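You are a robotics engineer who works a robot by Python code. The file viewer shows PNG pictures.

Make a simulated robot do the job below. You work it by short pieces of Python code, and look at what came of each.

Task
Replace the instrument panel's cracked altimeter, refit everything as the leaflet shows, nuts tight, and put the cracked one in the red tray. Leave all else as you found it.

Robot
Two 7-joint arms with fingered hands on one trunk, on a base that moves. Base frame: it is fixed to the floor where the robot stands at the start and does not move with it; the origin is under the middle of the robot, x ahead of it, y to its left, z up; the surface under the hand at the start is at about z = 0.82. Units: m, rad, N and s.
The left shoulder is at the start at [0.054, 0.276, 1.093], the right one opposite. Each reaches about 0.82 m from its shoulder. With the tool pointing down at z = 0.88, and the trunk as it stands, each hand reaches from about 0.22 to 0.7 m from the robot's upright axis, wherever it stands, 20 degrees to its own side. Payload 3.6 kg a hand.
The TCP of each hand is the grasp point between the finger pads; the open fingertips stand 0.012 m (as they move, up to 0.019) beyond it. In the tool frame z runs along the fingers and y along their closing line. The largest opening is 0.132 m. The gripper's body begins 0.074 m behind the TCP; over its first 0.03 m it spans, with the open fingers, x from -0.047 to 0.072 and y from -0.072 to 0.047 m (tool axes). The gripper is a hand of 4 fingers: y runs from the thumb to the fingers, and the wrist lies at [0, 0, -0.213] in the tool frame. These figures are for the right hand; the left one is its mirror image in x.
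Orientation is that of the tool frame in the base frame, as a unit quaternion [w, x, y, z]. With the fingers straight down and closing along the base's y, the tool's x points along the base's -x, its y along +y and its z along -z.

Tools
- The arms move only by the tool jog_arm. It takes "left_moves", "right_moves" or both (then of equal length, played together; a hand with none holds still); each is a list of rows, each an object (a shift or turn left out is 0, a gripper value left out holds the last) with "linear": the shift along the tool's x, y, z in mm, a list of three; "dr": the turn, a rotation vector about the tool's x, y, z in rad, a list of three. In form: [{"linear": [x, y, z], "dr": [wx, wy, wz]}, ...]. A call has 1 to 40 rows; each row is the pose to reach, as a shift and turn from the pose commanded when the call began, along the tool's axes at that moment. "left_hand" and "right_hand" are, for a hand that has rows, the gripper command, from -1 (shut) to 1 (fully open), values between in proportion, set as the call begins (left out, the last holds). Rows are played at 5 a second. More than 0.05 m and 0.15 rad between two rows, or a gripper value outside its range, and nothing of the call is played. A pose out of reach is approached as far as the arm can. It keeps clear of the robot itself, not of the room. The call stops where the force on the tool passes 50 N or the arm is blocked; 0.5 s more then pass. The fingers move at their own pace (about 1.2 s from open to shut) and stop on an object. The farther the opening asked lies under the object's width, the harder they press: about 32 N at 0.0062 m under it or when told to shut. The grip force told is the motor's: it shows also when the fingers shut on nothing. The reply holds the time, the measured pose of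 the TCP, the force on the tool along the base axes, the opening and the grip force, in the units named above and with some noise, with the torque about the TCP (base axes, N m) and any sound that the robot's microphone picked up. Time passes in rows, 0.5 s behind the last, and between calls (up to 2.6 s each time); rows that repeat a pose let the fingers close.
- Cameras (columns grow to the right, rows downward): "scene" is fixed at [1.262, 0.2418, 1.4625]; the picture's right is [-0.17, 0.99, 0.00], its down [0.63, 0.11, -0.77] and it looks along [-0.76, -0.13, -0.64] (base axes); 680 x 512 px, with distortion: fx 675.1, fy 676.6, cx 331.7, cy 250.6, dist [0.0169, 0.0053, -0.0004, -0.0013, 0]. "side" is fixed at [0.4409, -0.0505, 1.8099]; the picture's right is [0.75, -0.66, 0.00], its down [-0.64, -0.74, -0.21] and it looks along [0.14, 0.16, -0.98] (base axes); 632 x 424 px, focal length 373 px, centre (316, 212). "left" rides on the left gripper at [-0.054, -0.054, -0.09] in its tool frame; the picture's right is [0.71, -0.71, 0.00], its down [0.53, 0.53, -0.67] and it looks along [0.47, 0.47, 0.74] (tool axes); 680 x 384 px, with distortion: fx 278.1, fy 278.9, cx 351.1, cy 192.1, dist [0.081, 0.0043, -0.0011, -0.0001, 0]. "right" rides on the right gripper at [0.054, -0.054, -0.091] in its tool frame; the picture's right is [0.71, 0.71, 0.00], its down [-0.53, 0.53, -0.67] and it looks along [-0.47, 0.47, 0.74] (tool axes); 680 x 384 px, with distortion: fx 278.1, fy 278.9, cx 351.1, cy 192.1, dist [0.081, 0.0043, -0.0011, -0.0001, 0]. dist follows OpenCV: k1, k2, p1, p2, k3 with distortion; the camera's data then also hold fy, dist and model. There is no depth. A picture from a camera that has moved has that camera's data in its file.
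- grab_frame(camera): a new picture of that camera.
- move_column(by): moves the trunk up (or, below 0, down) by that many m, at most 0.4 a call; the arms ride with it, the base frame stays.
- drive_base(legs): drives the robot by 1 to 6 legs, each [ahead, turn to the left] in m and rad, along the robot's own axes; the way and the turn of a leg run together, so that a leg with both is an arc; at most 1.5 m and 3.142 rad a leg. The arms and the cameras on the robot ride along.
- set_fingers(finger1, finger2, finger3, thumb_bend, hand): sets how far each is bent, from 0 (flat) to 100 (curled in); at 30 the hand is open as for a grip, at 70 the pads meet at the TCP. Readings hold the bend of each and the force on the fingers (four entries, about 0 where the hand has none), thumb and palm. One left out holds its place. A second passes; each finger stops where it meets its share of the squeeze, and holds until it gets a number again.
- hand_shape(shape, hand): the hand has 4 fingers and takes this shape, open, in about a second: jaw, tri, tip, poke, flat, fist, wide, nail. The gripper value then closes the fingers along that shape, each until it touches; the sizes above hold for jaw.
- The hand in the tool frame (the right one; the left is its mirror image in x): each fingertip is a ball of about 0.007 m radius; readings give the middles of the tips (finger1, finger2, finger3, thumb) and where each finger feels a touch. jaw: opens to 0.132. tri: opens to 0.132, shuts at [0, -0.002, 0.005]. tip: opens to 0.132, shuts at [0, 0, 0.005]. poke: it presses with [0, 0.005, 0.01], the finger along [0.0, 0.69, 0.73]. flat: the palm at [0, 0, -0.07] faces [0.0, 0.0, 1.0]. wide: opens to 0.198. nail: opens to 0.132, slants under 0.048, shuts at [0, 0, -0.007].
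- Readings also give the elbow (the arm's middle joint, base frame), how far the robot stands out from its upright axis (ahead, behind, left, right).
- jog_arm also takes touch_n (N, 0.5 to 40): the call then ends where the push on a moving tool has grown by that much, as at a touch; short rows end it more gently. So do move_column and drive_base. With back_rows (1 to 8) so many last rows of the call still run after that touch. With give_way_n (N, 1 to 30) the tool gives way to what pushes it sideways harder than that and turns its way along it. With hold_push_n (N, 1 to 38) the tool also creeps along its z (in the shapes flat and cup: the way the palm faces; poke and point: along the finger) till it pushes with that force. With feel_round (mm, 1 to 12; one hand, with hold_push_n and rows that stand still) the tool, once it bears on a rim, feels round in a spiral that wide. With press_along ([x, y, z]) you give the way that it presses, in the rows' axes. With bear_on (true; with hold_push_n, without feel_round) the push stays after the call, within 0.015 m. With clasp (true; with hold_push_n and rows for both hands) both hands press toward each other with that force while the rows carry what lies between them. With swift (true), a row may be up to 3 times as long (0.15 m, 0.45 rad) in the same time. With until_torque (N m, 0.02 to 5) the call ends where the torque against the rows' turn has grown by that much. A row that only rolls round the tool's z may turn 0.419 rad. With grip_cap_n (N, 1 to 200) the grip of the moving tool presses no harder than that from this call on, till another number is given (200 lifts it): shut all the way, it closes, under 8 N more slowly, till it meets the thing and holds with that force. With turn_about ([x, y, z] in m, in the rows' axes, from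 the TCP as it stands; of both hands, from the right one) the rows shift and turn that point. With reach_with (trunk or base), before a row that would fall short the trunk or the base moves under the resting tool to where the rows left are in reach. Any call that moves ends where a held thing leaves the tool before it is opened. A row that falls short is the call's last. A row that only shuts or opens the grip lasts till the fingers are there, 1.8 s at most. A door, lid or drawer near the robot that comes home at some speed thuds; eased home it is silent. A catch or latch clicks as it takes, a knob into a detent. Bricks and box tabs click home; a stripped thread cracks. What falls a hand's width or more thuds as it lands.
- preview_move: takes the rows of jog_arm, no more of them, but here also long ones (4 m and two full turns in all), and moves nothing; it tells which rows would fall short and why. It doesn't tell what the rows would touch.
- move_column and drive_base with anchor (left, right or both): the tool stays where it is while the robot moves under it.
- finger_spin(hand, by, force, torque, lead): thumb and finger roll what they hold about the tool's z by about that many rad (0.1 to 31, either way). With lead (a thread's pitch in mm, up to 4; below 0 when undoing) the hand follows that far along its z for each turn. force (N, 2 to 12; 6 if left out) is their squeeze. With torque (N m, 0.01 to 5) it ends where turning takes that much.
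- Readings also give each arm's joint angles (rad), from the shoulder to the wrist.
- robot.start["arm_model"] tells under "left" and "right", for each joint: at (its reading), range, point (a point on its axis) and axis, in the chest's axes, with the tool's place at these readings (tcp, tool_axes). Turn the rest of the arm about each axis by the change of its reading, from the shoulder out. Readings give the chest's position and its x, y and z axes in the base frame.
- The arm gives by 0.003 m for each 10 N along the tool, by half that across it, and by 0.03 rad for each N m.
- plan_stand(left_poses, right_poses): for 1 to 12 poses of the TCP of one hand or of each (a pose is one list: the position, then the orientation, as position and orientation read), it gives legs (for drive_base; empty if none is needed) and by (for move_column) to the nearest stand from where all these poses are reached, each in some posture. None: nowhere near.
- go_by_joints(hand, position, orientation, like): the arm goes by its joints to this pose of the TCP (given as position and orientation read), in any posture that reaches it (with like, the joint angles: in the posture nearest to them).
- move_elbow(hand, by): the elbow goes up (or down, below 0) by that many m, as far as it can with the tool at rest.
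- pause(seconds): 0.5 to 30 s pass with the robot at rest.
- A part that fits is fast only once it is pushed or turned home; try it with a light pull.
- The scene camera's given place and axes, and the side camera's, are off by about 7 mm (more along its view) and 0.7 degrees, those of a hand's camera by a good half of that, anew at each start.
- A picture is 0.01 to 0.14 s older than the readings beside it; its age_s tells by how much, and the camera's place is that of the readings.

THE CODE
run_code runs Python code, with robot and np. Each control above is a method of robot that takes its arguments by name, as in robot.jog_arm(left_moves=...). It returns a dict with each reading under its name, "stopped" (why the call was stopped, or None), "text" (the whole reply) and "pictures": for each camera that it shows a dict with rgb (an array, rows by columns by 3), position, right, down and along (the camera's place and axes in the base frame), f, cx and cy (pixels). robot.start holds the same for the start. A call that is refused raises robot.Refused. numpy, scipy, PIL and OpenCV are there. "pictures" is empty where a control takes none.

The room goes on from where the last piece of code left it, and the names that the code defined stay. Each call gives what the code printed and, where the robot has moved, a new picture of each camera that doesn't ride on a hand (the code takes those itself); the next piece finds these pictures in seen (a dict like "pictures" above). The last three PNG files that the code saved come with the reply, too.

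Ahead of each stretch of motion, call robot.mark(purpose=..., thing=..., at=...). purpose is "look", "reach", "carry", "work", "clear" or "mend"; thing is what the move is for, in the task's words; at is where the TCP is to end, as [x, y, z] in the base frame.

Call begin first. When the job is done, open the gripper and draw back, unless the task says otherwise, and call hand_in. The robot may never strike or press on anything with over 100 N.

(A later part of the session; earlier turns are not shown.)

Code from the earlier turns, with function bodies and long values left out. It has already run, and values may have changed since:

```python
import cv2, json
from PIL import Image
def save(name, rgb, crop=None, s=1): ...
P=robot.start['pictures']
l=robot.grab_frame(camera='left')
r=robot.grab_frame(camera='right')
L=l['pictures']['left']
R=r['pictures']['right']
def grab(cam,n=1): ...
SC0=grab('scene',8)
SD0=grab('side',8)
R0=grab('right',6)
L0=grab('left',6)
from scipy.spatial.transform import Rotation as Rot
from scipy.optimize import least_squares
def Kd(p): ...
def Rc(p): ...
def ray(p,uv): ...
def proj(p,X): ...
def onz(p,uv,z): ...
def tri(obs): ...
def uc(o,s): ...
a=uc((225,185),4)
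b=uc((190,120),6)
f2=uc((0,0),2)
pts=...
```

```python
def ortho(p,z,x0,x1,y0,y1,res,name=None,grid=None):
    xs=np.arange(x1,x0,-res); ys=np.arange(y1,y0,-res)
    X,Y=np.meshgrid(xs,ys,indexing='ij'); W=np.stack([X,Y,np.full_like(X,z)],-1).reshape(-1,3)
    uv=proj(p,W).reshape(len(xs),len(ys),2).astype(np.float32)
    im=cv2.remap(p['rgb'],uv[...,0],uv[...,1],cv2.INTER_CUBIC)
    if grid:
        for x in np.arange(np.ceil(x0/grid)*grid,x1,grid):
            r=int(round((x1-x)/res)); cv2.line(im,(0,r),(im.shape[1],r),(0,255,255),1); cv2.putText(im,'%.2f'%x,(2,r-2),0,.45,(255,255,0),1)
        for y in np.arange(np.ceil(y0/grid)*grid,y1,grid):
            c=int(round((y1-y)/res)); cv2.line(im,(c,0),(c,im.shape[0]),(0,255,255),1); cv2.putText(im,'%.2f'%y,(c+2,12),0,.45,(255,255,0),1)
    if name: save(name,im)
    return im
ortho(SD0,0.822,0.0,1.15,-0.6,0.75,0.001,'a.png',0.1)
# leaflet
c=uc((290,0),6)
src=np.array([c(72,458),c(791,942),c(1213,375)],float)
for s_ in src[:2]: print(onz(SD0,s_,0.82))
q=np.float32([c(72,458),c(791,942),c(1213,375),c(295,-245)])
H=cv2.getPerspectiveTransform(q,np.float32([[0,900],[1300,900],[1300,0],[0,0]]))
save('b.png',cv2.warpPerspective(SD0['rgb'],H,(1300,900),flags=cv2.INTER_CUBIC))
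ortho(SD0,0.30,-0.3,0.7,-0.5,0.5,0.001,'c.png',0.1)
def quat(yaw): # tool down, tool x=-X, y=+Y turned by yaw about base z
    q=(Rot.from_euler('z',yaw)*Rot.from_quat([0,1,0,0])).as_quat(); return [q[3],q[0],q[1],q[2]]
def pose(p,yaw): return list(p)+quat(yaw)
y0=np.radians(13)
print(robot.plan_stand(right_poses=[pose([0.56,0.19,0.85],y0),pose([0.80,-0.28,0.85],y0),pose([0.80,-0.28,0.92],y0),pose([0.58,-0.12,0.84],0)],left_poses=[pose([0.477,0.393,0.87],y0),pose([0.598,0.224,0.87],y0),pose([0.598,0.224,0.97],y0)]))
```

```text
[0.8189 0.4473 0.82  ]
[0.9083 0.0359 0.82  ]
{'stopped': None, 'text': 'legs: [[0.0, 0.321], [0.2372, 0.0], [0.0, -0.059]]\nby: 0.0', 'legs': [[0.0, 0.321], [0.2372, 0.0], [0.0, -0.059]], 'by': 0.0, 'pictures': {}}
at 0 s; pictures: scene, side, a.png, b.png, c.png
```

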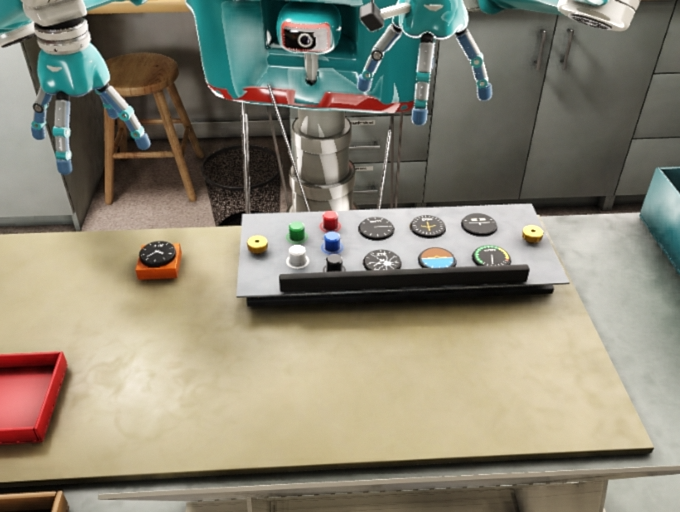

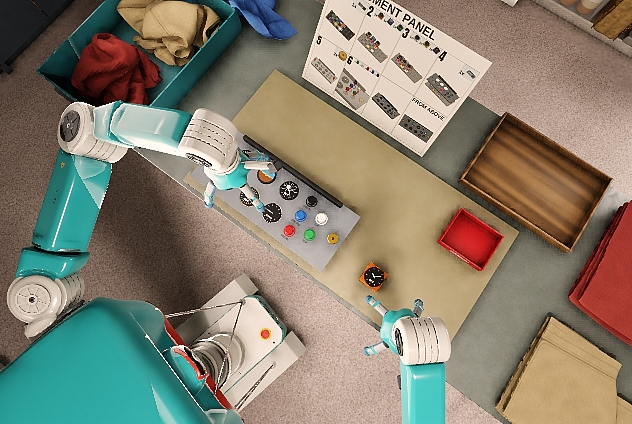

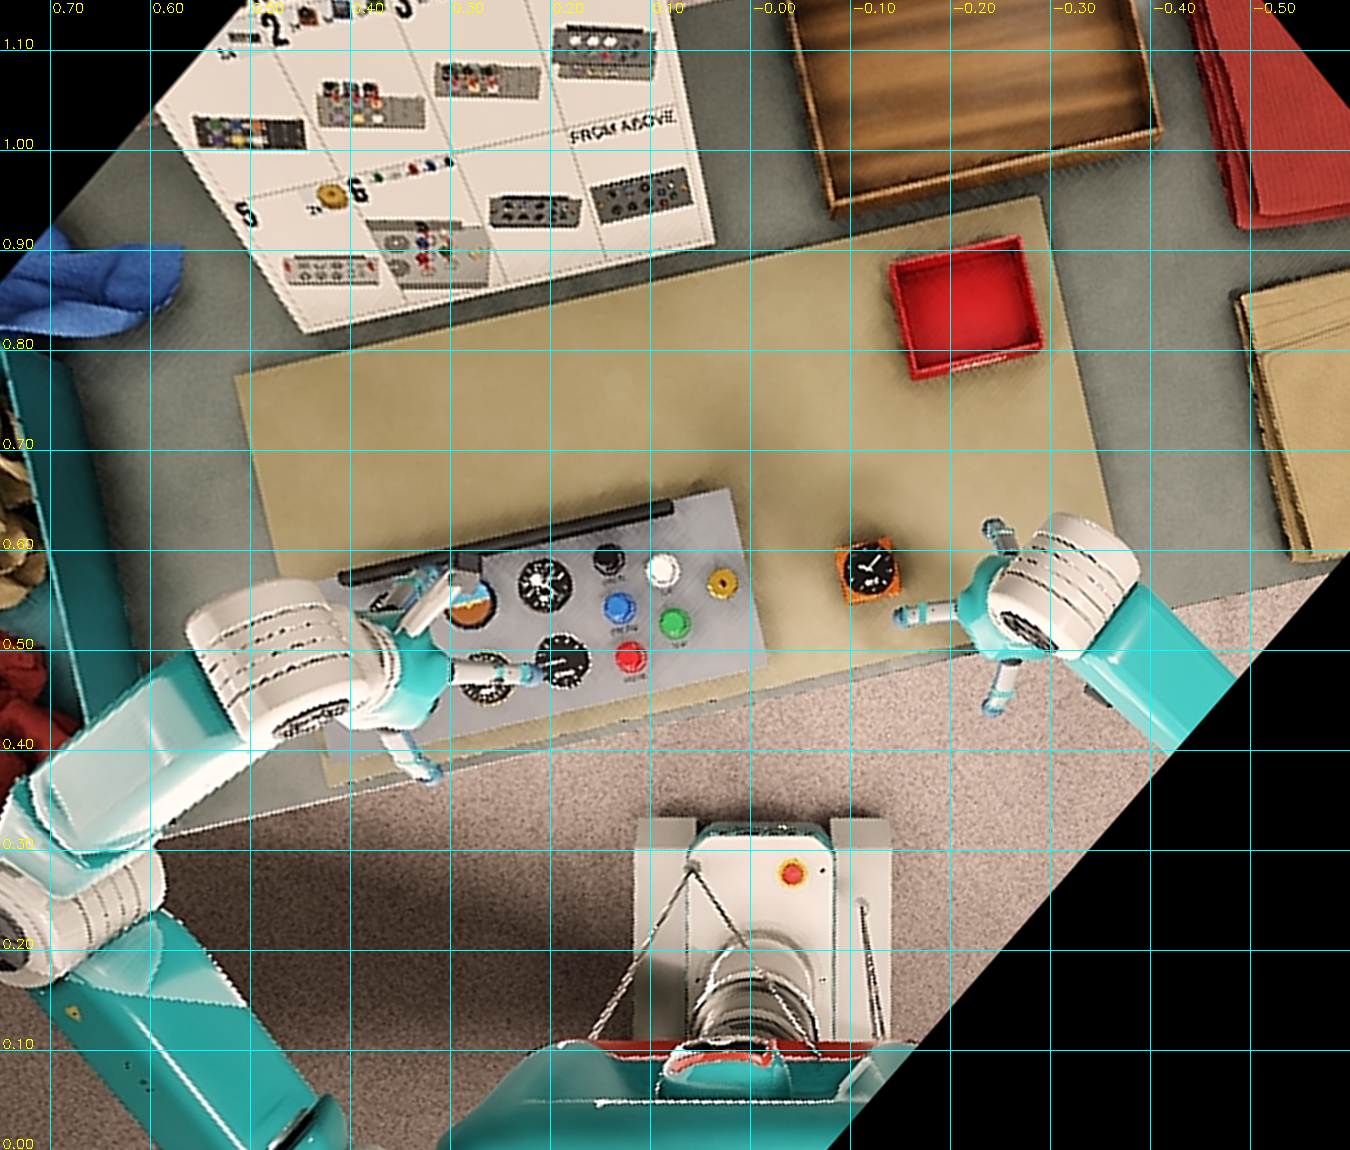

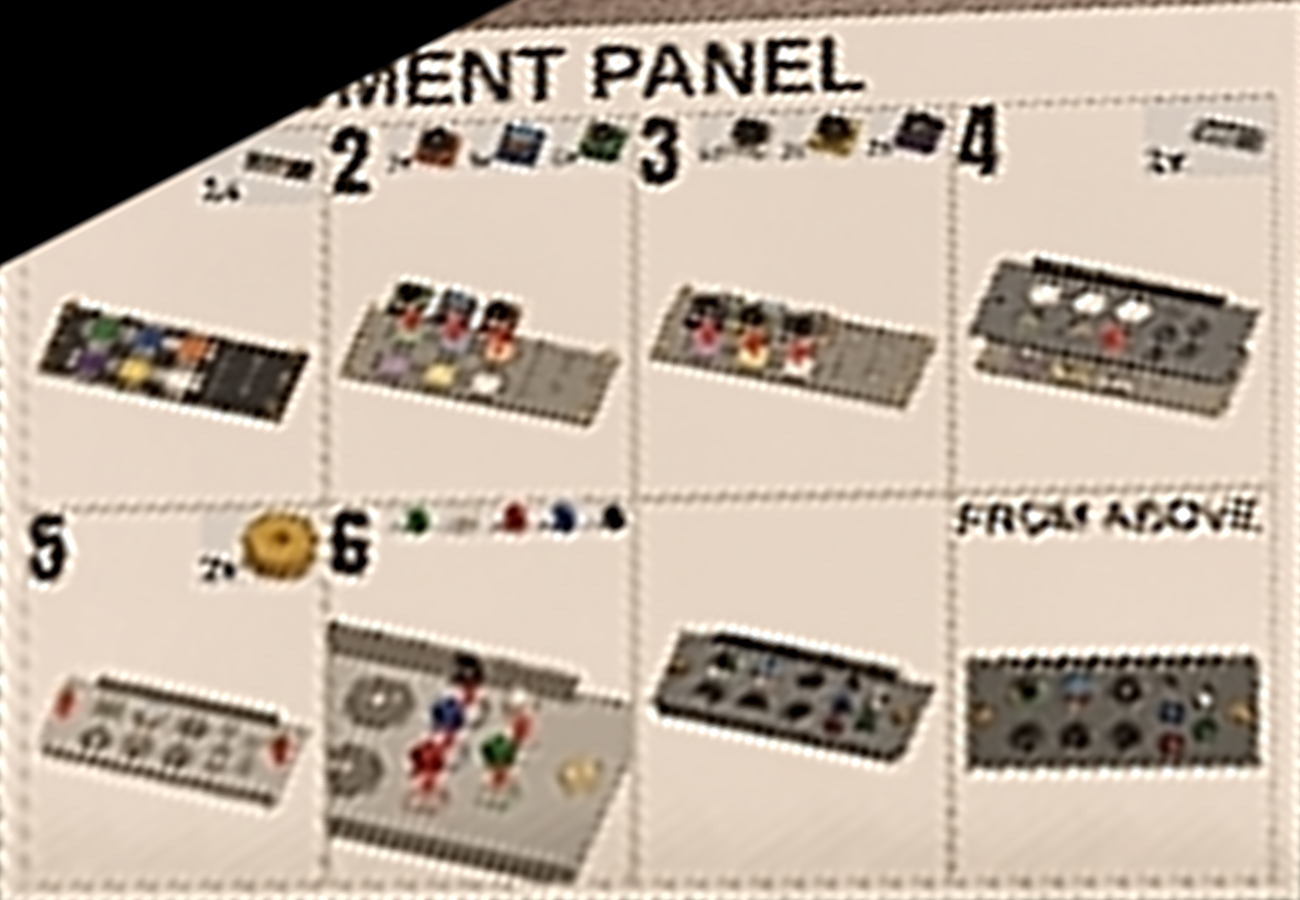

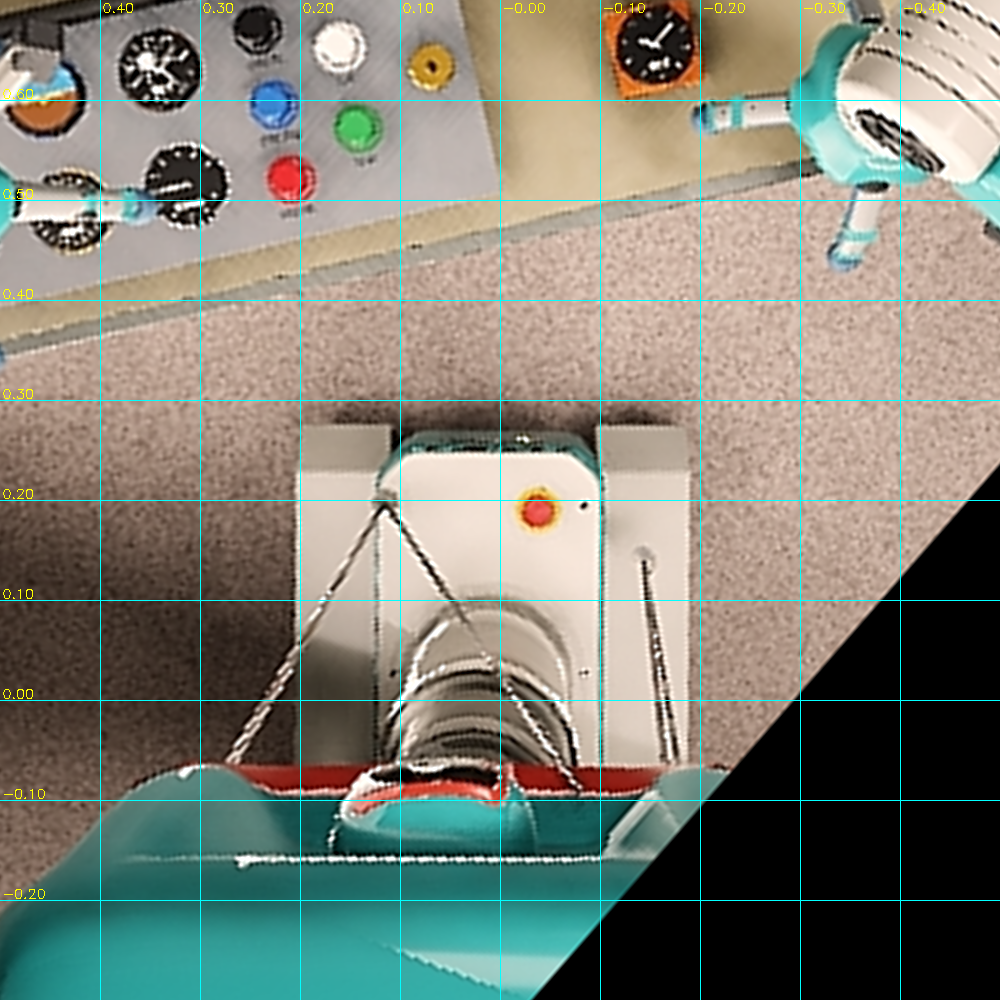

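```python
AM=robot.start['arm_model']
def fk(h,q,elbow=False):
    m=AM[h]; R=np.eye(3); t=np.zeros(3); pts=[]
    for i in range(7):
        ax=np.array(m['axis'][i]);ax/=np.linalg.norm(ax); p=np.array(m['point'][i])
        pts.append(R@p+t)
        Ri=Rot.from_rotvec(ax*(q[i]-m['at'][i])).as_matrix()
        t=R@(p-Ri@p)+t; R=R@Ri
    P_=R@np.array(m['tcp'])+t; Rt=R@np.array(m['tool_axes']).T
    return (P_,Rt,pts) if elbow else (P_,Rt)
def Rdown(yaw): return (Rot.from_euler('z',yaw)*Rot.from_quat([0,1,0,0])).as_matrix()
Rch0=np.array(robot.start['chest axes']).T; pch0=np.array(robot.start['chest position'])
def ik(h,p,Rt,pch,Rch,q0=None):
    m=AM[h]; lo,hi=np.array(m['range']).T
    q0=np.clip(np.array(m['at']) if q0 is None else q0,lo+1e-3,hi-1e-3)
    def f(q):
        P_,R_=fk(h,q)
        return np.r_[(Rch@P_+pch-p)*10,Rot.from_matrix((Rch@R_).T@Rt).as_rotvec(),0.003*(q-q0)]
    s=least_squares(f,q0,bounds=(lo,hi)); e=f(s.x)
    return s.x,np.linalg.norm(e[:3])*100,np.linalg.norm(e[3:6])
TH=np.radians(12.9); U=np.array([np.cos(TH),np.sin(TH),0]); V=np.array([-np.sin(TH),np.cos(TH),0]); Z=np.array([0,0,1.])
def W(u,v,z): return U*u+V*v+Z*z
def T(p): return np.array([p@U,p@V,p[2]])
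for d in (0.13,0.16,0.18):
    Rz=Rot.from_euler('z',TH).as_matrix(); pb=np.array([d*np.sin(TH)/TH,d*(1-np.cos(TH))/TH,0])
    print('d',d)
    for h,n,p,yw in [('right','tray',W(.765,-.397,.85),0),('right','trayhi',W(.765,-.397,.92),0),('right','alt',W(.59,.063,.84),0),('right','red',W(.503,0,.875),.785),('right','redhi',W(.503,0,.95),.785),('right','red-',W(.503,0,.875),-.785),('right','new',W(.538,-.246,.835),0),('left','nutL',W(.553,.277,.875),0),('left','bar',W(.633,.085,.875),0),('left','barhi',W(.633,.085,.95),0),('left','park',W(.83,.17,.84),0),('left','parkhi',W(.83,.17,.93),0)]:
        q,e,er=ik(h,p,Rdown(TH+yw),Rz@pch0+pb,Rz@Rch0); print('  ',h,n,q.round(2),round(e,1),round(er,3))
```

```text
d 0.13
   right tray [ 1.37  0.7  -0.95  0.57  1.3  -1.61 -1.46] 0.0 0.0
   right trayhi [ 1.48  0.73 -0.94  0.56  1.31 -1.72 -1.47] 0.0 0.0
   right alt [ 1.46  0.05 -1.04  1.11  1.23 -1.7  -0.31] 0.0 0.0
   right red [ 1.38  0.3  -1.04  1.73  1.36 -1.83 -0.74] 0.0 0.0
   right redhi [ 1.51  0.31 -0.93  1.71  1.5  -1.92 -0.71] 0.0 0.0
   right red- [ 1.28  0.23 -0.92  1.73  1.24 -1.96  0.79] 0.0 0.0
   right new [ 0.98  0.95 -0.82  2.04  1.35 -1.78 -0.4 ] 0.0 0.0
   left nutL [ 1.16  1.22 -0.99  2.01 -1.59  1.61 -0.55] 0.0 0.0
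   left bar [ 1.44  0.6  -1.12  1.47 -1.67  1.66 -0.43] 0.0 0.0
   left barhi [ 1.56  0.62 -1.06  1.45 -1.57  1.77 -0.43] 0.0 0.0
   left park [ 1.6   0.25 -1.5   0.19 -1.38  1.28 -1.33] 9.7 0.199
   left parkhi [ 1.73  0.3  -1.5   0.19 -1.35  1.42 -1.33] 9.5 0.2
d 0.16
   right tray [ 1.26  0.84 -0.9   0.93  1.32 -1.65 -1.28] 0.0 0.0
   right trayhi [ 1.37  0.87 -0.88  0.92  1.35 -1.77 -1.28] 0.0 0.0
   right alt [ 1.43  0.07 -1.04  1.25  1.23 -1.73 -0.2 ] 0.0 0.0
   right red [ 1.37  0.28 -1.04  1.82  1.37 -1.84 -0.63] 0.0 0.0
   right redhi [ 1.51  0.29 -0.93  1.8   1.52 -1.93 -0.6 ] 0.0 0.0
   right red- [ 1.26  0.2  -0.93  1.82  1.25 -1.99  0.89] 0.0 0.0
   right new [ 0.95  0.97 -0.81  2.16  1.35 -1.79 -0.31] 0.0 0.0
   left nutL [ 1.13  1.29 -0.97  2.13 -1.57  1.59 -0.49] 0.0 0.0
   left bar [ 1.41  0.64 -1.11  1.63 -1.67  1.68 -0.33] 0.0 0.0
   left barhi [ 1.53  0.67 -1.04  1.6  -1.55  1.78 -0.33] 0.0 0.0
   left park [ 1.6   0.25 -1.47  0.19 -1.39  1.4  -1.33] 4.0 0.084
   left parkhi [ 1.74  0.3  -1.47  0.19 -1.37  1.54 -1.33] 4.0 0.085
d 0.18
   right tray [ 1.2   0.91 -0.87  1.09  1.33 -1.67 -1.2 ] 0.0 0.0
   right trayhi [ 1.31  0.94 -0.85  1.09  1.37 -1.8  -1.2 ] 0.0 0.0
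   right alt [ 1.41  0.07 -1.05  1.33  1.23 -1.75 -0.14] 0.0 0.0
   right red [ 1.37  0.27 -1.05  1.88  1.38 -1.85 -0.56] 0.0 0.0
   right redhi [ 1.51  0.28 -0.93  1.85  1.54 -1.93 -0.53] 0.0 0.0
   right red- [ 1.25  0.18 -0.94  1.87  1.26 -2.01  0.96] 0.0 0.0
   right new [ 0.93  0.98 -0.81  2.23  1.36 -1.8  -0.25] 0.0 0.0
   left nutL [ 1.12  1.33 -0.97  2.21 -1.56  1.57 -0.46] 0.0 0.0
   left bar [ 1.39  0.67 -1.1   1.72 -1.67  1.69 -0.27] 0.0 0.0
   left barhi [ 1.52  0.69 -1.03  1.69 -1.53  1.78 -0.26] 0.0 0.0
   left park [ 1.58  0.25 -1.28  0.2  -1.58  1.5  -1.32] 0.3 0.007
   left parkhi [ 1.72  0.3  -1.28  0.2  -1.55  1.64 -1.33] 0.4 0.009
at 0 s; pictures: none, as the robot has not moved
```

```python
LOG=[]; S=dict(robot.start)
def upd(r,show=True,h=None):
    global S
    S.update({k:v for k,v in r.items() if k not in('pictures',)}); LOG.append({k:v for k,v in r.items() if k!='pictures'})
    if show:
        if h is None: print(r['text'])
        else: brief(h,r)
    return r
def Rq(q): return Rot.from_quat([q[1],q[2],q[3],q[0]]).as_matrix()
def brief(h,r):
    R_=Rq(r[h+'_orientation']); e=Rot.from_matrix(R_@Rdown(TH).T).as_rotvec()
    extra=[l for l in r['text'].split('\n') if not l.startswith(('left_','right_','trunk tr','robot x','stands out','chest ','t: '))]
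    print(f"t={r['t']} stop={r['stopped']} uvz={T(np.array(r[h+'_position']))} rot={e.round(3)} F={r[h+'_wrist_force']} M={r[h+'_wrist_torque']} w={r[h+'_grip_width']} gf={r[h+'_grip_force']} ff={r[h+'_finger forces']}",extra)
robot.mark(purpose='reach',thing='instrument panel',at=[0.72,-0.08,1.0])
r=upd(robot.drive_base(legs=[[0.18,float(TH)]]))
R1=grab('right',4); L1=grab('left',4)
save('l.png',L1['rgb'],s=2); save('r.png',R1['rgb'],s=2)
for v in (L1,R1): print({a_:b_ for a_,b_ in v.items() if a_ in('position','right','down','along')})
```

```text
t: 2.1
left_position: [0.5864, 0.3278, 1.0797]
left_orientation: [0.0, -0.109, 0.994, 0.0]
left_wrist_force: [-0.3, 0.0, 0.0]
left_wrist_torque: [-0.04, -0.01, 0.0]
left_grip_width: 0.132
left_grip_force: 0.2
left_shape: jaw
left_bend: [30.0, 30.0, 30.0, 30.0]
left_finger forces: [0.0, 0.0, 0.1, 0.0, 0.0, 0.0]
left_fingertips: [[-0.073, 0.0003, 0.0054], [-0.0003, 0.0733, 0.0052], [0.0728, -0.0001, 0.0054], [-0.0001, -0.0731, 0.0053]]
left_joint angles: [1.655, 0.967, -0.887, 1.602, -1.337, 2.011, -0.49]
left_elbow: [0.3954, 0.5013, 1.1646]
right_position: [0.7315, -0.0867, 0.998]
right_orientation: [-0.001, -0.11, 0.994, 0.0]
right_wrist_force: [1.0, 0.2, -0.5]
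right_wrist_torque: [0.03, 0.05, 0.01]
right_grip_width: 0.1321
right_grip_force: 0.1
right_shape: jaw
right_bend: [30.0, 30.0, 30.0, 30.0]
right_finger forces: [0.1, 0.0, 0.0, 0.0, 0.0, 0.1]
right_fingertips: [[0.0721, 0.0001, 0.0044], [0.0009, 0.0722, 0.0054], [-0.0721, -0.0004, 0.0051], [-0.0005, -0.0727, 0.0048]]
right_joint angles: [1.433, 0.808, -0.768, 1.485, 1.503, -2.012, -0.63]
right_elbow: [0.5994, -0.3151, 1.0936]
trunk travel left (down, up): [-0.35, 0.326]
robot x, y, heading: [0.1792, 0.0128, 0.22]
stands out: [0.596, 0.26, 0.506, 0.488]
chest position: [0.1956, 0.0166, 1.0727]
chest axes: [[0.9741, 0.2171, -0.0638], [-0.2175, 0.9761, -0.0001], [0.0623, 0.0139, 0.998]]
{'position': array([0.6518, 0.285 , 1.1706]), 'right': array([-0.5369, -0.8436,  0.002 ]), 'down': array([-0.6262,  0.4001,  0.6693]), 'along': array([-0.5654,  0.358 , -0.743 ])}
{'position': array([ 0.6906, -0.1508,  1.0891]), 'right': array([-0.843 ,  0.5378,  0.0006]), 'down': array([0.4015, 0.6285, 0.6662]), 'along': array([ 0.3579,  0.5619, -0.7457])}
at 2 s; pictures: scene, side, l.png, r.png
```

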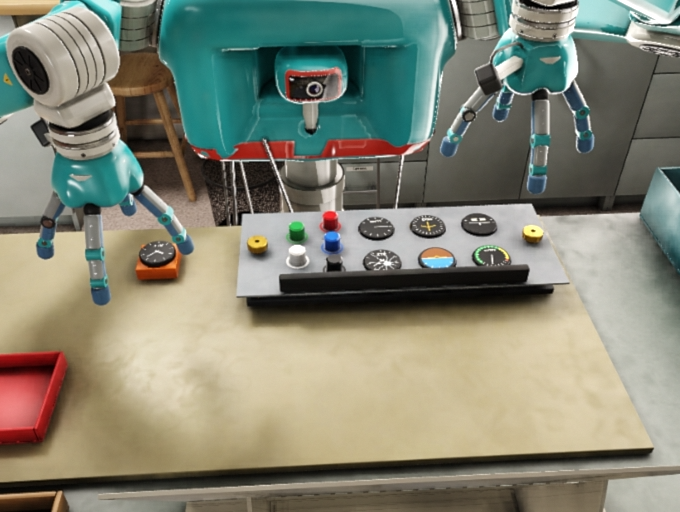

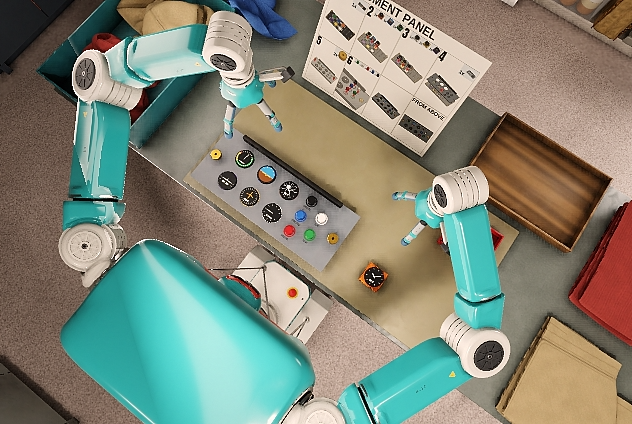

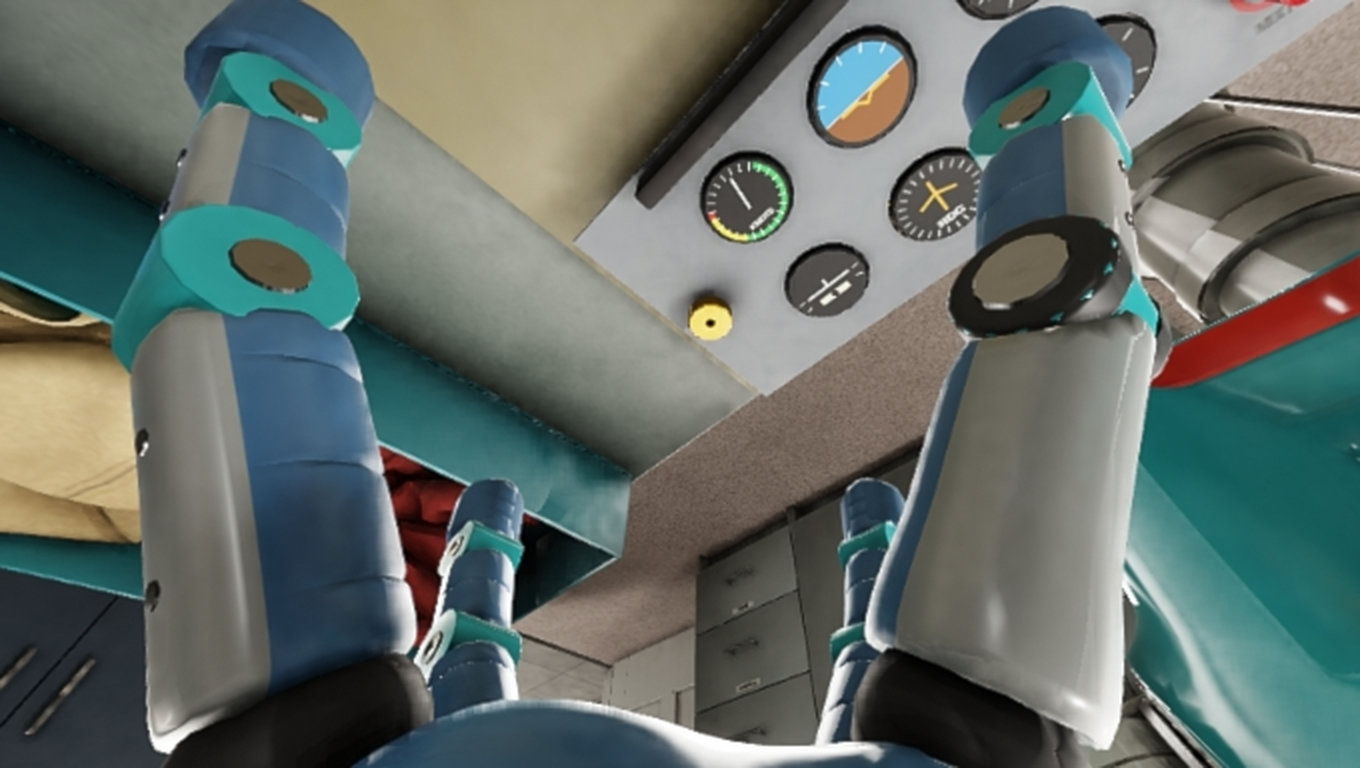

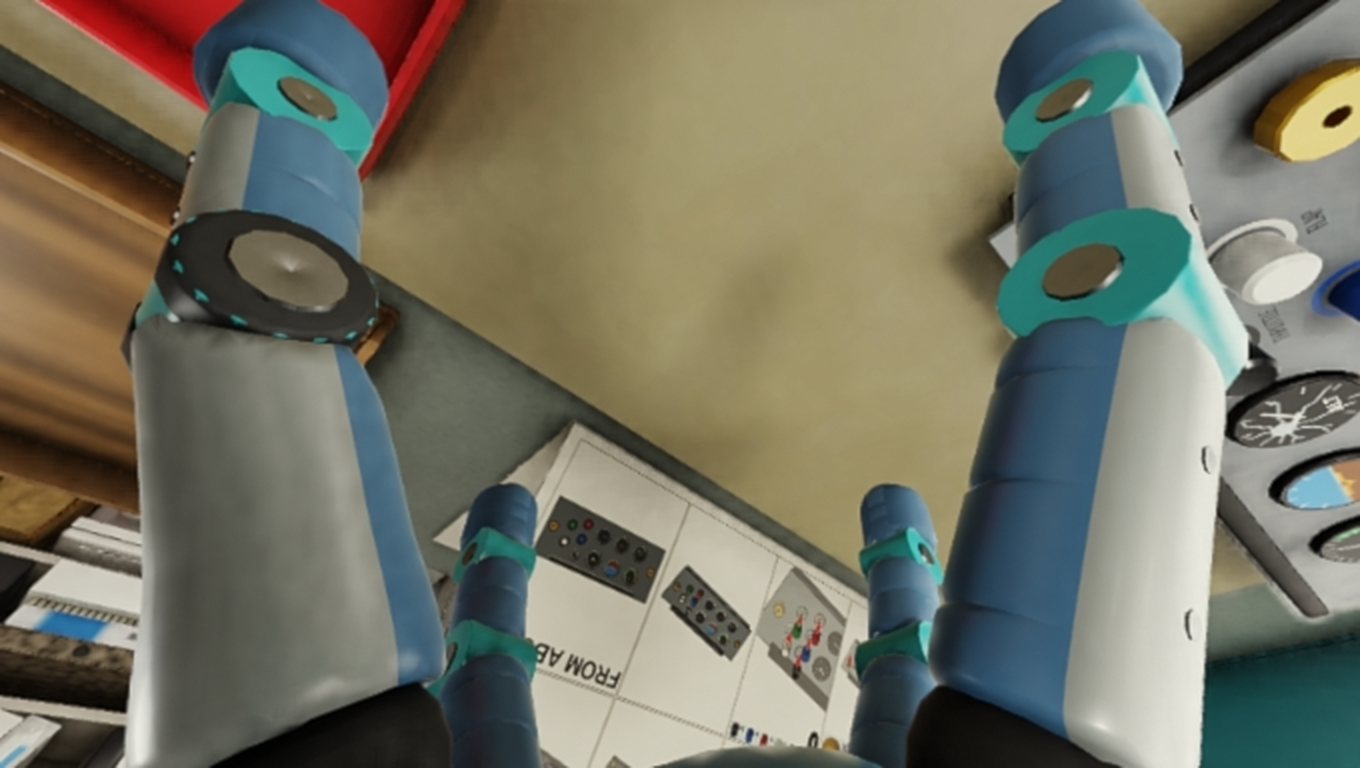

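```python
SC1=grab('scene',8); SD1=grab('side',8)
im=Image.fromarray(R1['rgb']).crop((255,230,455,384)).rotate(180).resize((1400,1078),Image.LANCZOS); im.save('a.png')
save('b.png',SD1['rgb'],(180,125,400,300),6)
save('c.png',R1['rgb'],(480,0,680,320),4)
```

```text
at 2 s; pictures: a.png, b.png, c.png
```

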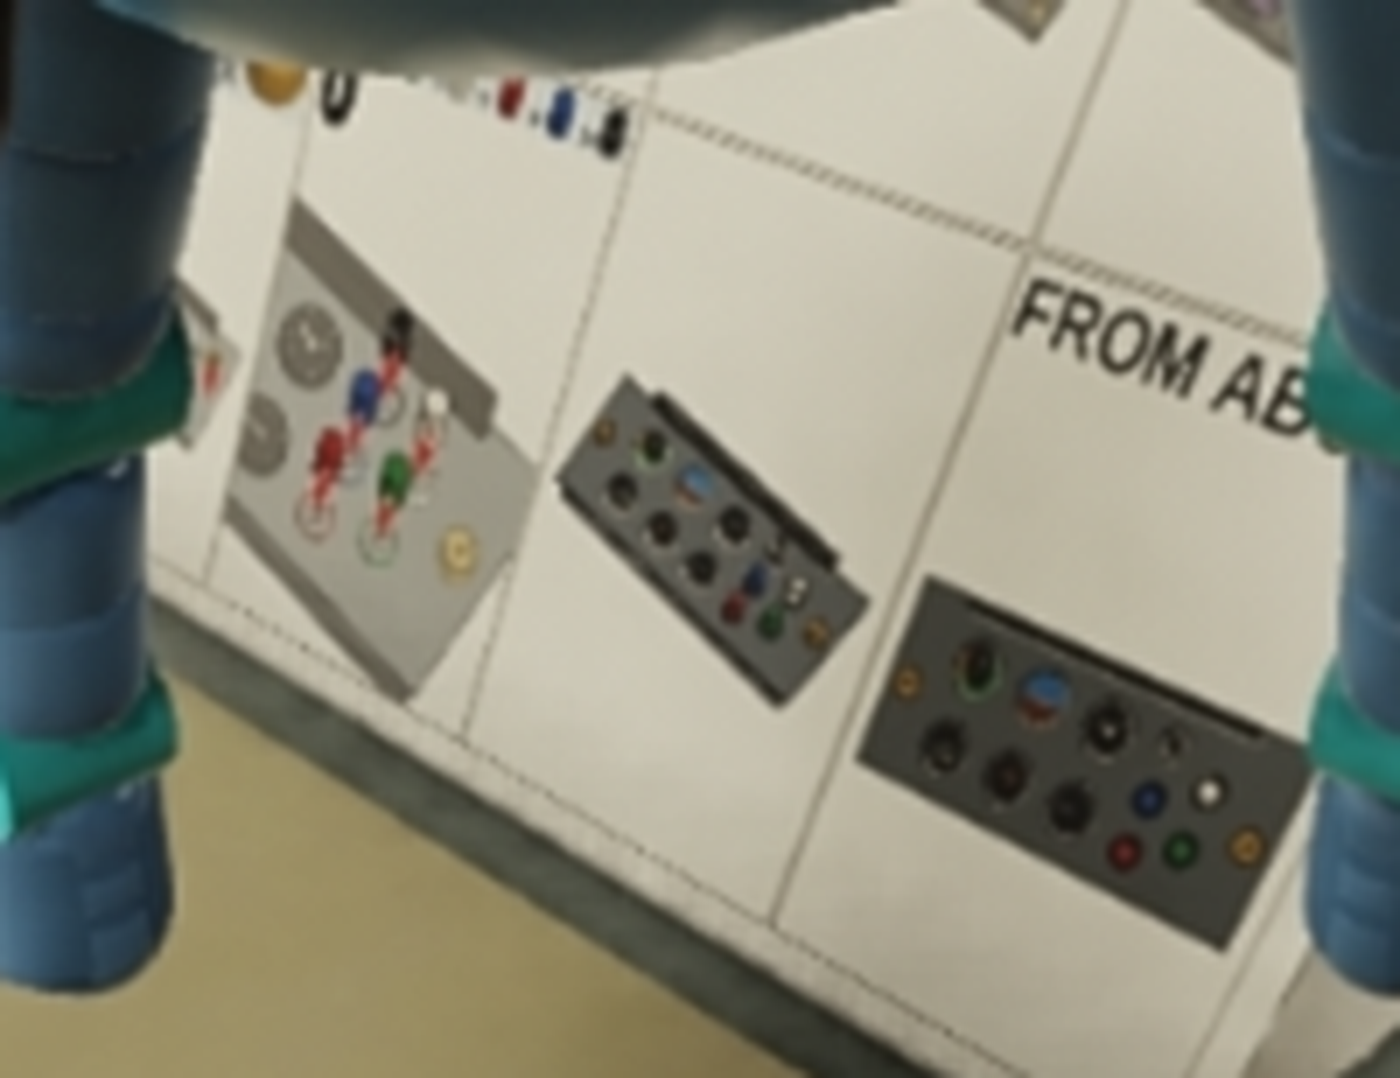

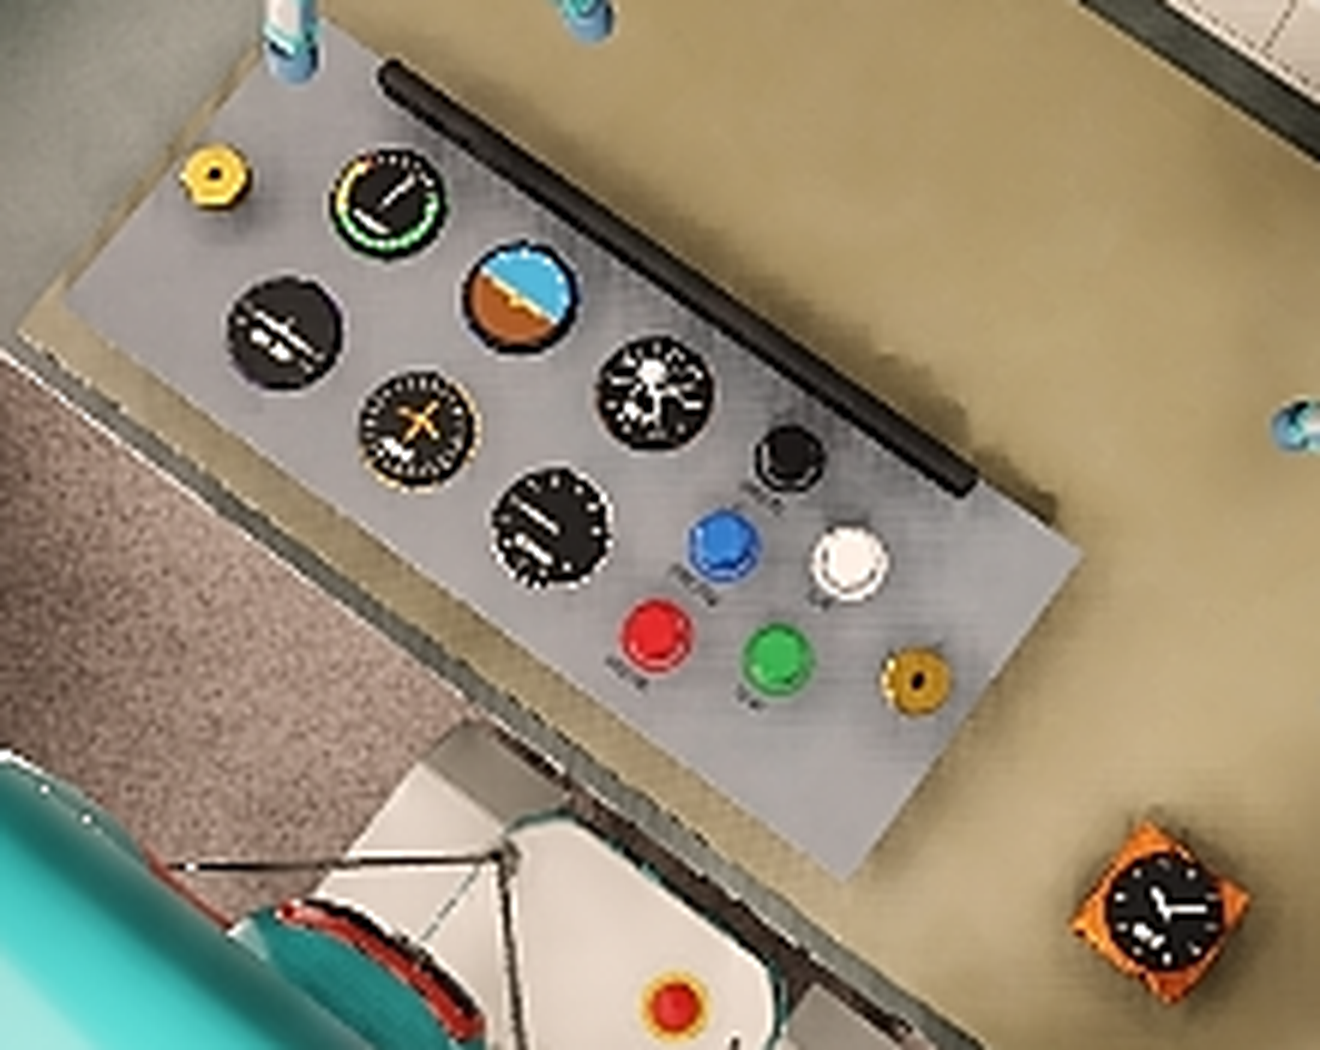

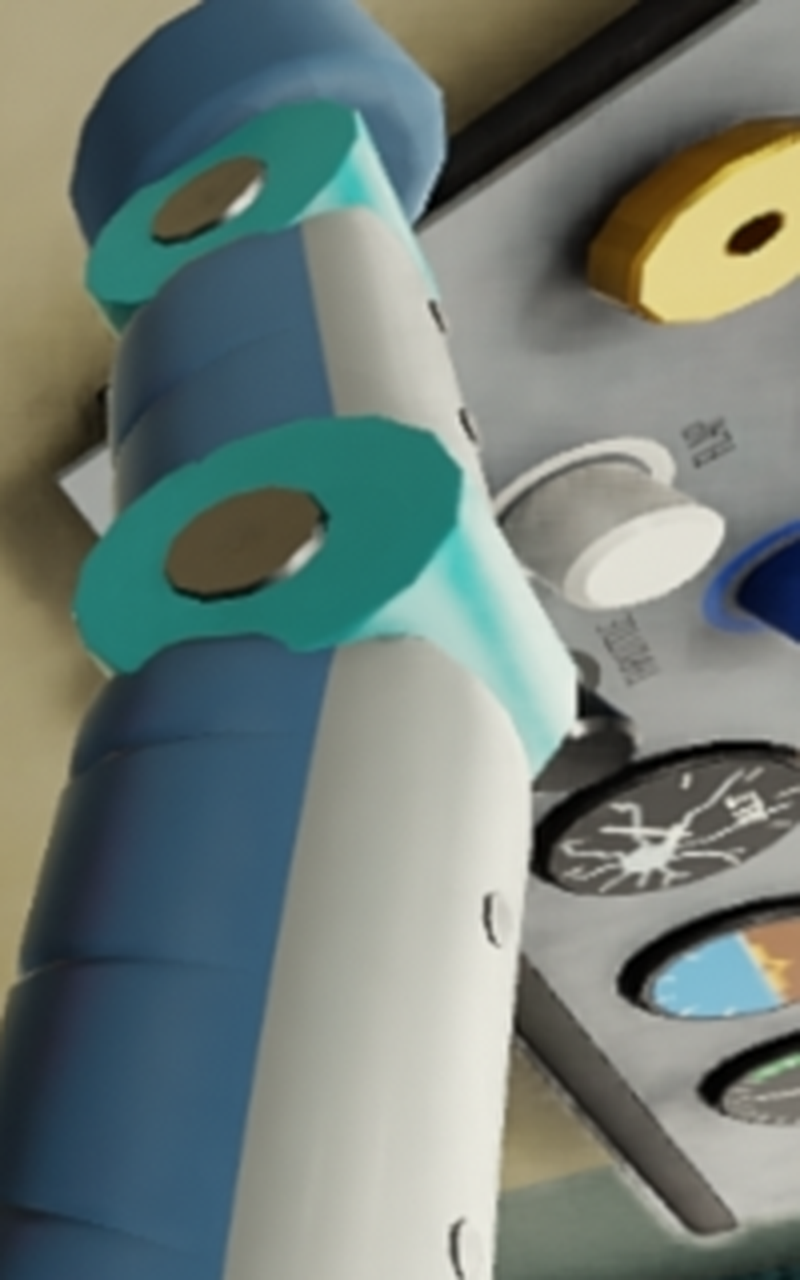

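```python
def mount(h):
    s=1 if h=='right' else -1
    al=np.array([-0.4714*s,0.4714,0.7454]); rt=np.array([0.7071,0.7071*s,0]); al/=np.linalg.norm(al); rt/=np.linalg.norm(rt)
    return np.array([rt,np.cross(al,rt),al]).T
MR={h:mount(h) for h in('left','right')}
MO={'right':np.array([0.0542,-0.0538,-0.0909]),'left':np.array([-0.054,-0.054,-0.0902])}
def tool_of(p,h):
    Rt=Rc(p)@MR[h].T; return np.array(p['position'])-Rt@MO[h],Rt
def tool(h): return tool_of(robot.grab_frame(camera=h)['pictures'][h],h)
def showtool(h):
    p,R_=tool(h); print(h,'true uvz',T(p),'rot',Rot.from_matrix(R_@Rdown(TH).T).as_rotvec())
showtool('right');showtool('left')
print(T(np.array(S['right_position'])),T(np.array(S['left_position'])))
from scipy.spatial.transform import Slerp
def curve(ps,rad):
    # polyline with rounded corners
    ps=[np.array(p,float) for p in ps]; out=[ps[0]]
    for i in range(1,len(ps)-1):
        a_,b_,c_=ps[i-1],ps[i],ps[i+1]; rr=rad[i-1] if hasattr(rad,'__len__') else rad
        l1,l2=np.linalg.norm(b_-a_),np.linalg.norm(c_-b_)
        if l1<1e-6 or l2<1e-6: continue
        r1=min(rr,l1*(0.5 if i>1 else 1)); r2=min(rr,l2*(0.5 if i<len(ps)-2 else 1))
        s_=b_+(a_-b_)/l1*r1; e_=b_+(c_-b_)/l2*r2
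        for t in np.linspace(0,1,20): out.append((1-t)**2*s_+2*t*(1-t)*b_+t*t*e_)
    out.append(ps[-1]); return np.array(out)
def plan(p0,R0_,ways,R1_=None,rad=0.03,vmax=0.2,acc=0.35,rwin=(0,1),n=None,wmax=0.6):
    C=curve([p0]+list(ways),rad); s=np.r_[0,np.cumsum(np.linalg.norm(np.diff(C,axis=0),axis=1))]; Ls=s[-1]
    rv=np.zeros(3) if R1_ is None else Rot.from_matrix(R0_.T@R1_).as_rotvec()
    ang=np.linalg.norm(rv)
    Tt=Ls/vmax+vmax/acc if Ls>vmax**2/acc else 2*np.sqrt(Ls/acc)
    Tt=max(Tt,ang/wmax*1.25/(rwin[1]-rwin[0]),0.2)
    N=n or int(np.ceil(Tt/0.2-1e-6))
    ta=min(0.5,vmax/acc/Tt)
    def prof(t,ta):
        v=1/(1-ta)
        return v*t*t/(2*ta) if t<ta else (1-v*(1-t)**2/(2*ta) if t>1-ta else v*(t-ta/2))
    rows=[]
    for k in range(1,N+1):
        t=k/N; sk=prof(t,ta)*Ls
        p=np.array([np.interp(sk,s,C[:,j]) for j in range(3)])
        tr=np.clip((t-rwin[0])/(rwin[1]-rwin[0]),0,1)
        rows.append({'linear':[float(x) for x in R0_.T@(p-p0)*1000],'dr':[float(x) for x in rv*prof(tr,0.2)]})
    return rows
def gval(w): return float(np.clip(w/0.066-1,-1,1))
def move(h,ways,R1_=None,w=None,rad=0.03,vmax=0.2,acc=0.35,rwin=(0,1),n=None,hold=0,preview=False,show=True,start=None,**kw):
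    p0,R0_=tool(h) if start is None else start
    rows=plan(p0,R0_,ways,R1_,rad,vmax,acc,rwin,n); rows+= [rows[-1]]*hold
    if preview:
        print(len(rows),robot.preview_move(**{h+'_moves':rows})['text']); return
    args={h+'_moves':rows}
    if w is not None: args[h+'_hand']=gval(w)
    r=upd(robot.jog_arm(**args,**kw),show,h)
    if show: showtool(h)
    return r
RK=Rdown(TH+np.pi/4)
tgt=W(0.576,-0.053,0.915)
move('right',[W(0.576,-0.053,0.96),tgt],RK,rad=0.045,preview=True)
robot.mark(purpose='reach',thing='white knob',at=list(tgt))
r=move('right',[W(0.576,-0.053,0.96),tgt],RK,w=0.034,rad=0.045)
print(r['text'])
R2=grab('right',4); save('r.png',R2['rgb'],s=2)
```

```text
right true uvz [ 0.694  -0.2478  0.9982] rot [-0.0001  0.0008 -0.0076]
left true uvz [0.645  0.1867 1.0807] rot [ 0.0002  0.004  -0.0065]
[ 0.6937 -0.2478  0.998 ] [0.6448 0.1886 1.0797]
10 every row is in reach
right fingertips at the last pose, as now bent (base frame): [[0.533, 0.016, 0.912], [0.51, 0.115, 0.912], [0.61, 0.138, 0.912], [0.633, 0.038, 0.912]]
t=5.3 stop=None uvz=[ 0.5744 -0.054   0.9178] rot=[0.006 0.005 0.785] F=[0.1, -0.3, -0.1] M=[0.01, 0.0, 0.0] w=0.0345 gf=0.1 ff=[0.0, 0.0, 0.1, 0.0, 0.0, 0.0] ["right joints allow a turn about the tool's z of: [3.84, -2.094]"]
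right true uvz [ 0.5744 -0.0521  0.9164] rot [0.0061 0.003  0.7819]
t: 5.3
left_position: [0.5861, 0.3276, 1.0798]
left_orientation: [0.0, -0.109, 0.994, 0.0]
left_wrist_force: [-0.5, 0.4, 0.0]
left_wrist_torque: [-0.02, -0.01, 0.0]
left_grip_width: 0.132
left_grip_force: 0.2
left_shape: jaw
left_bend: [30.0, 30.0, 30.0, 30.0]
left_finger forces: [0.1, 0.1, 0.0, 0.0, 0.0, 0.0]
left_fingertips: [[-0.073, 0.0003, 0.0054], [-0.0003, 0.0733, 0.0052], [0.0728, -0.0001, 0.0054], [-0.0001, -0.0731, 0.0053]]
left_joint angles: [1.655, 0.965, -0.887, 1.602, -1.337, 2.011, -0.492]
left_elbow: [0.3954, 0.5013, 1.1646]
right_position: [0.572, 0.0756, 0.9178]
right_orientation: [-0.002, -0.484, 0.875, 0.003]
right_wrist_force: [0.1, -0.3, -0.1]
right_wrist_torque: [0.01, 0.0, 0.0]
right_grip_width: 0.0345
right_grip_force: 0.1
right_shape: jaw
right_bend: [60.0, 60.0, 60.0, 59.0]
right_finger forces: [0.0, 0.0, 0.1, 0.0, 0.0, 0.0]
right_fingertips: [[0.0238, -0.0003, 0.005], [0.0002, 0.0223, 0.0049], [-0.0225, -0.0008, 0.0049], [-0.0001, -0.0239, 0.005]]
right_joint angles: [1.597, 0.518, -1.168, 1.768, 1.62, -1.662, -0.789]
right_elbow: [0.6027, -0.2079, 1.1058]
right joints allow a turn about the tool's z of: [3.84, -2.094]
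trunk travel left (down, up): [-0.35, 0.326]
robot x, y, heading: [0.1791, 0.0128, 0.22]
stands out: [0.545, 0.258, 0.505, 0.368]
chest position: [0.1953, 0.0164, 1.0727]
chest axes: [[0.9741, 0.2171, -0.0635], [-0.2175, 0.9761, 0.0], [0.062, 0.0138, 0.998]]
at 5 s; pictures: scene, side, r.png
```

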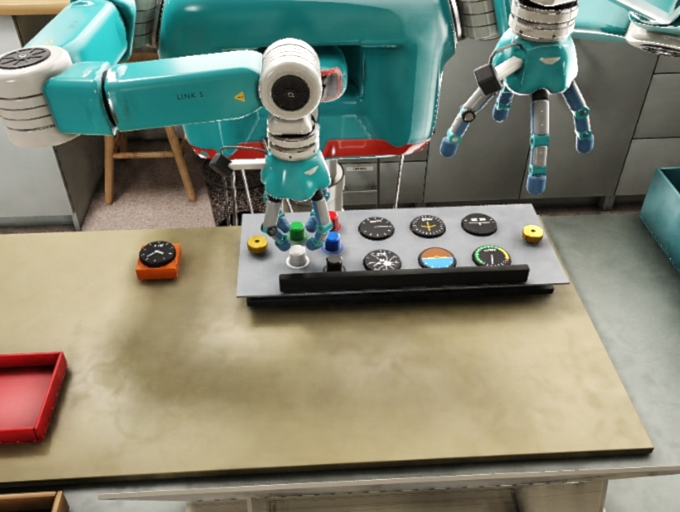

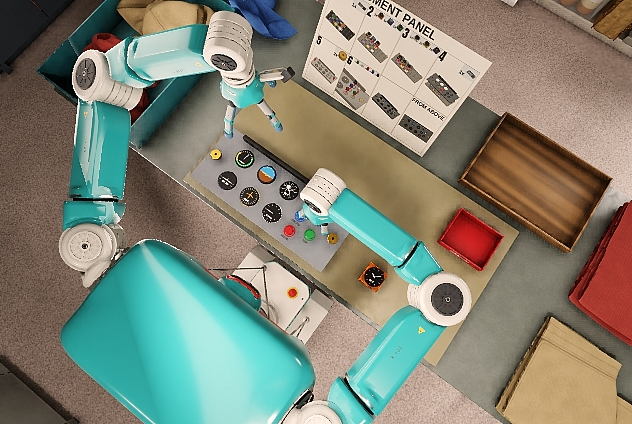

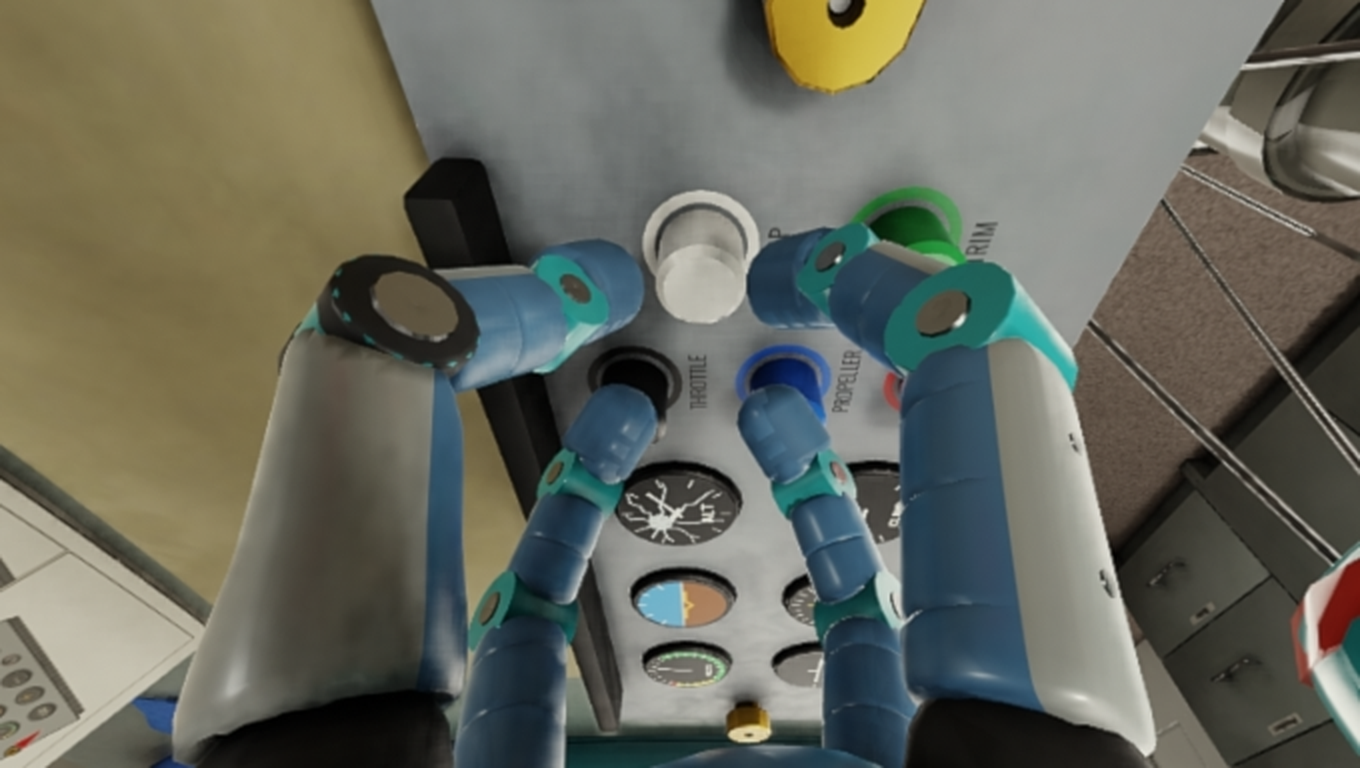

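```python
SC2=grab('scene',6); SD2=grab('side',4)
save('a.png',SC2['rgb'],(235,150,365,300),8)
save('b.png',R2['rgb'],(270,70,500,290),6)
save('c.png',R2['rgb'],(280,220,460,384),7)
```

```text
at 5 s; pictures: a.png, b.png, c.png
```

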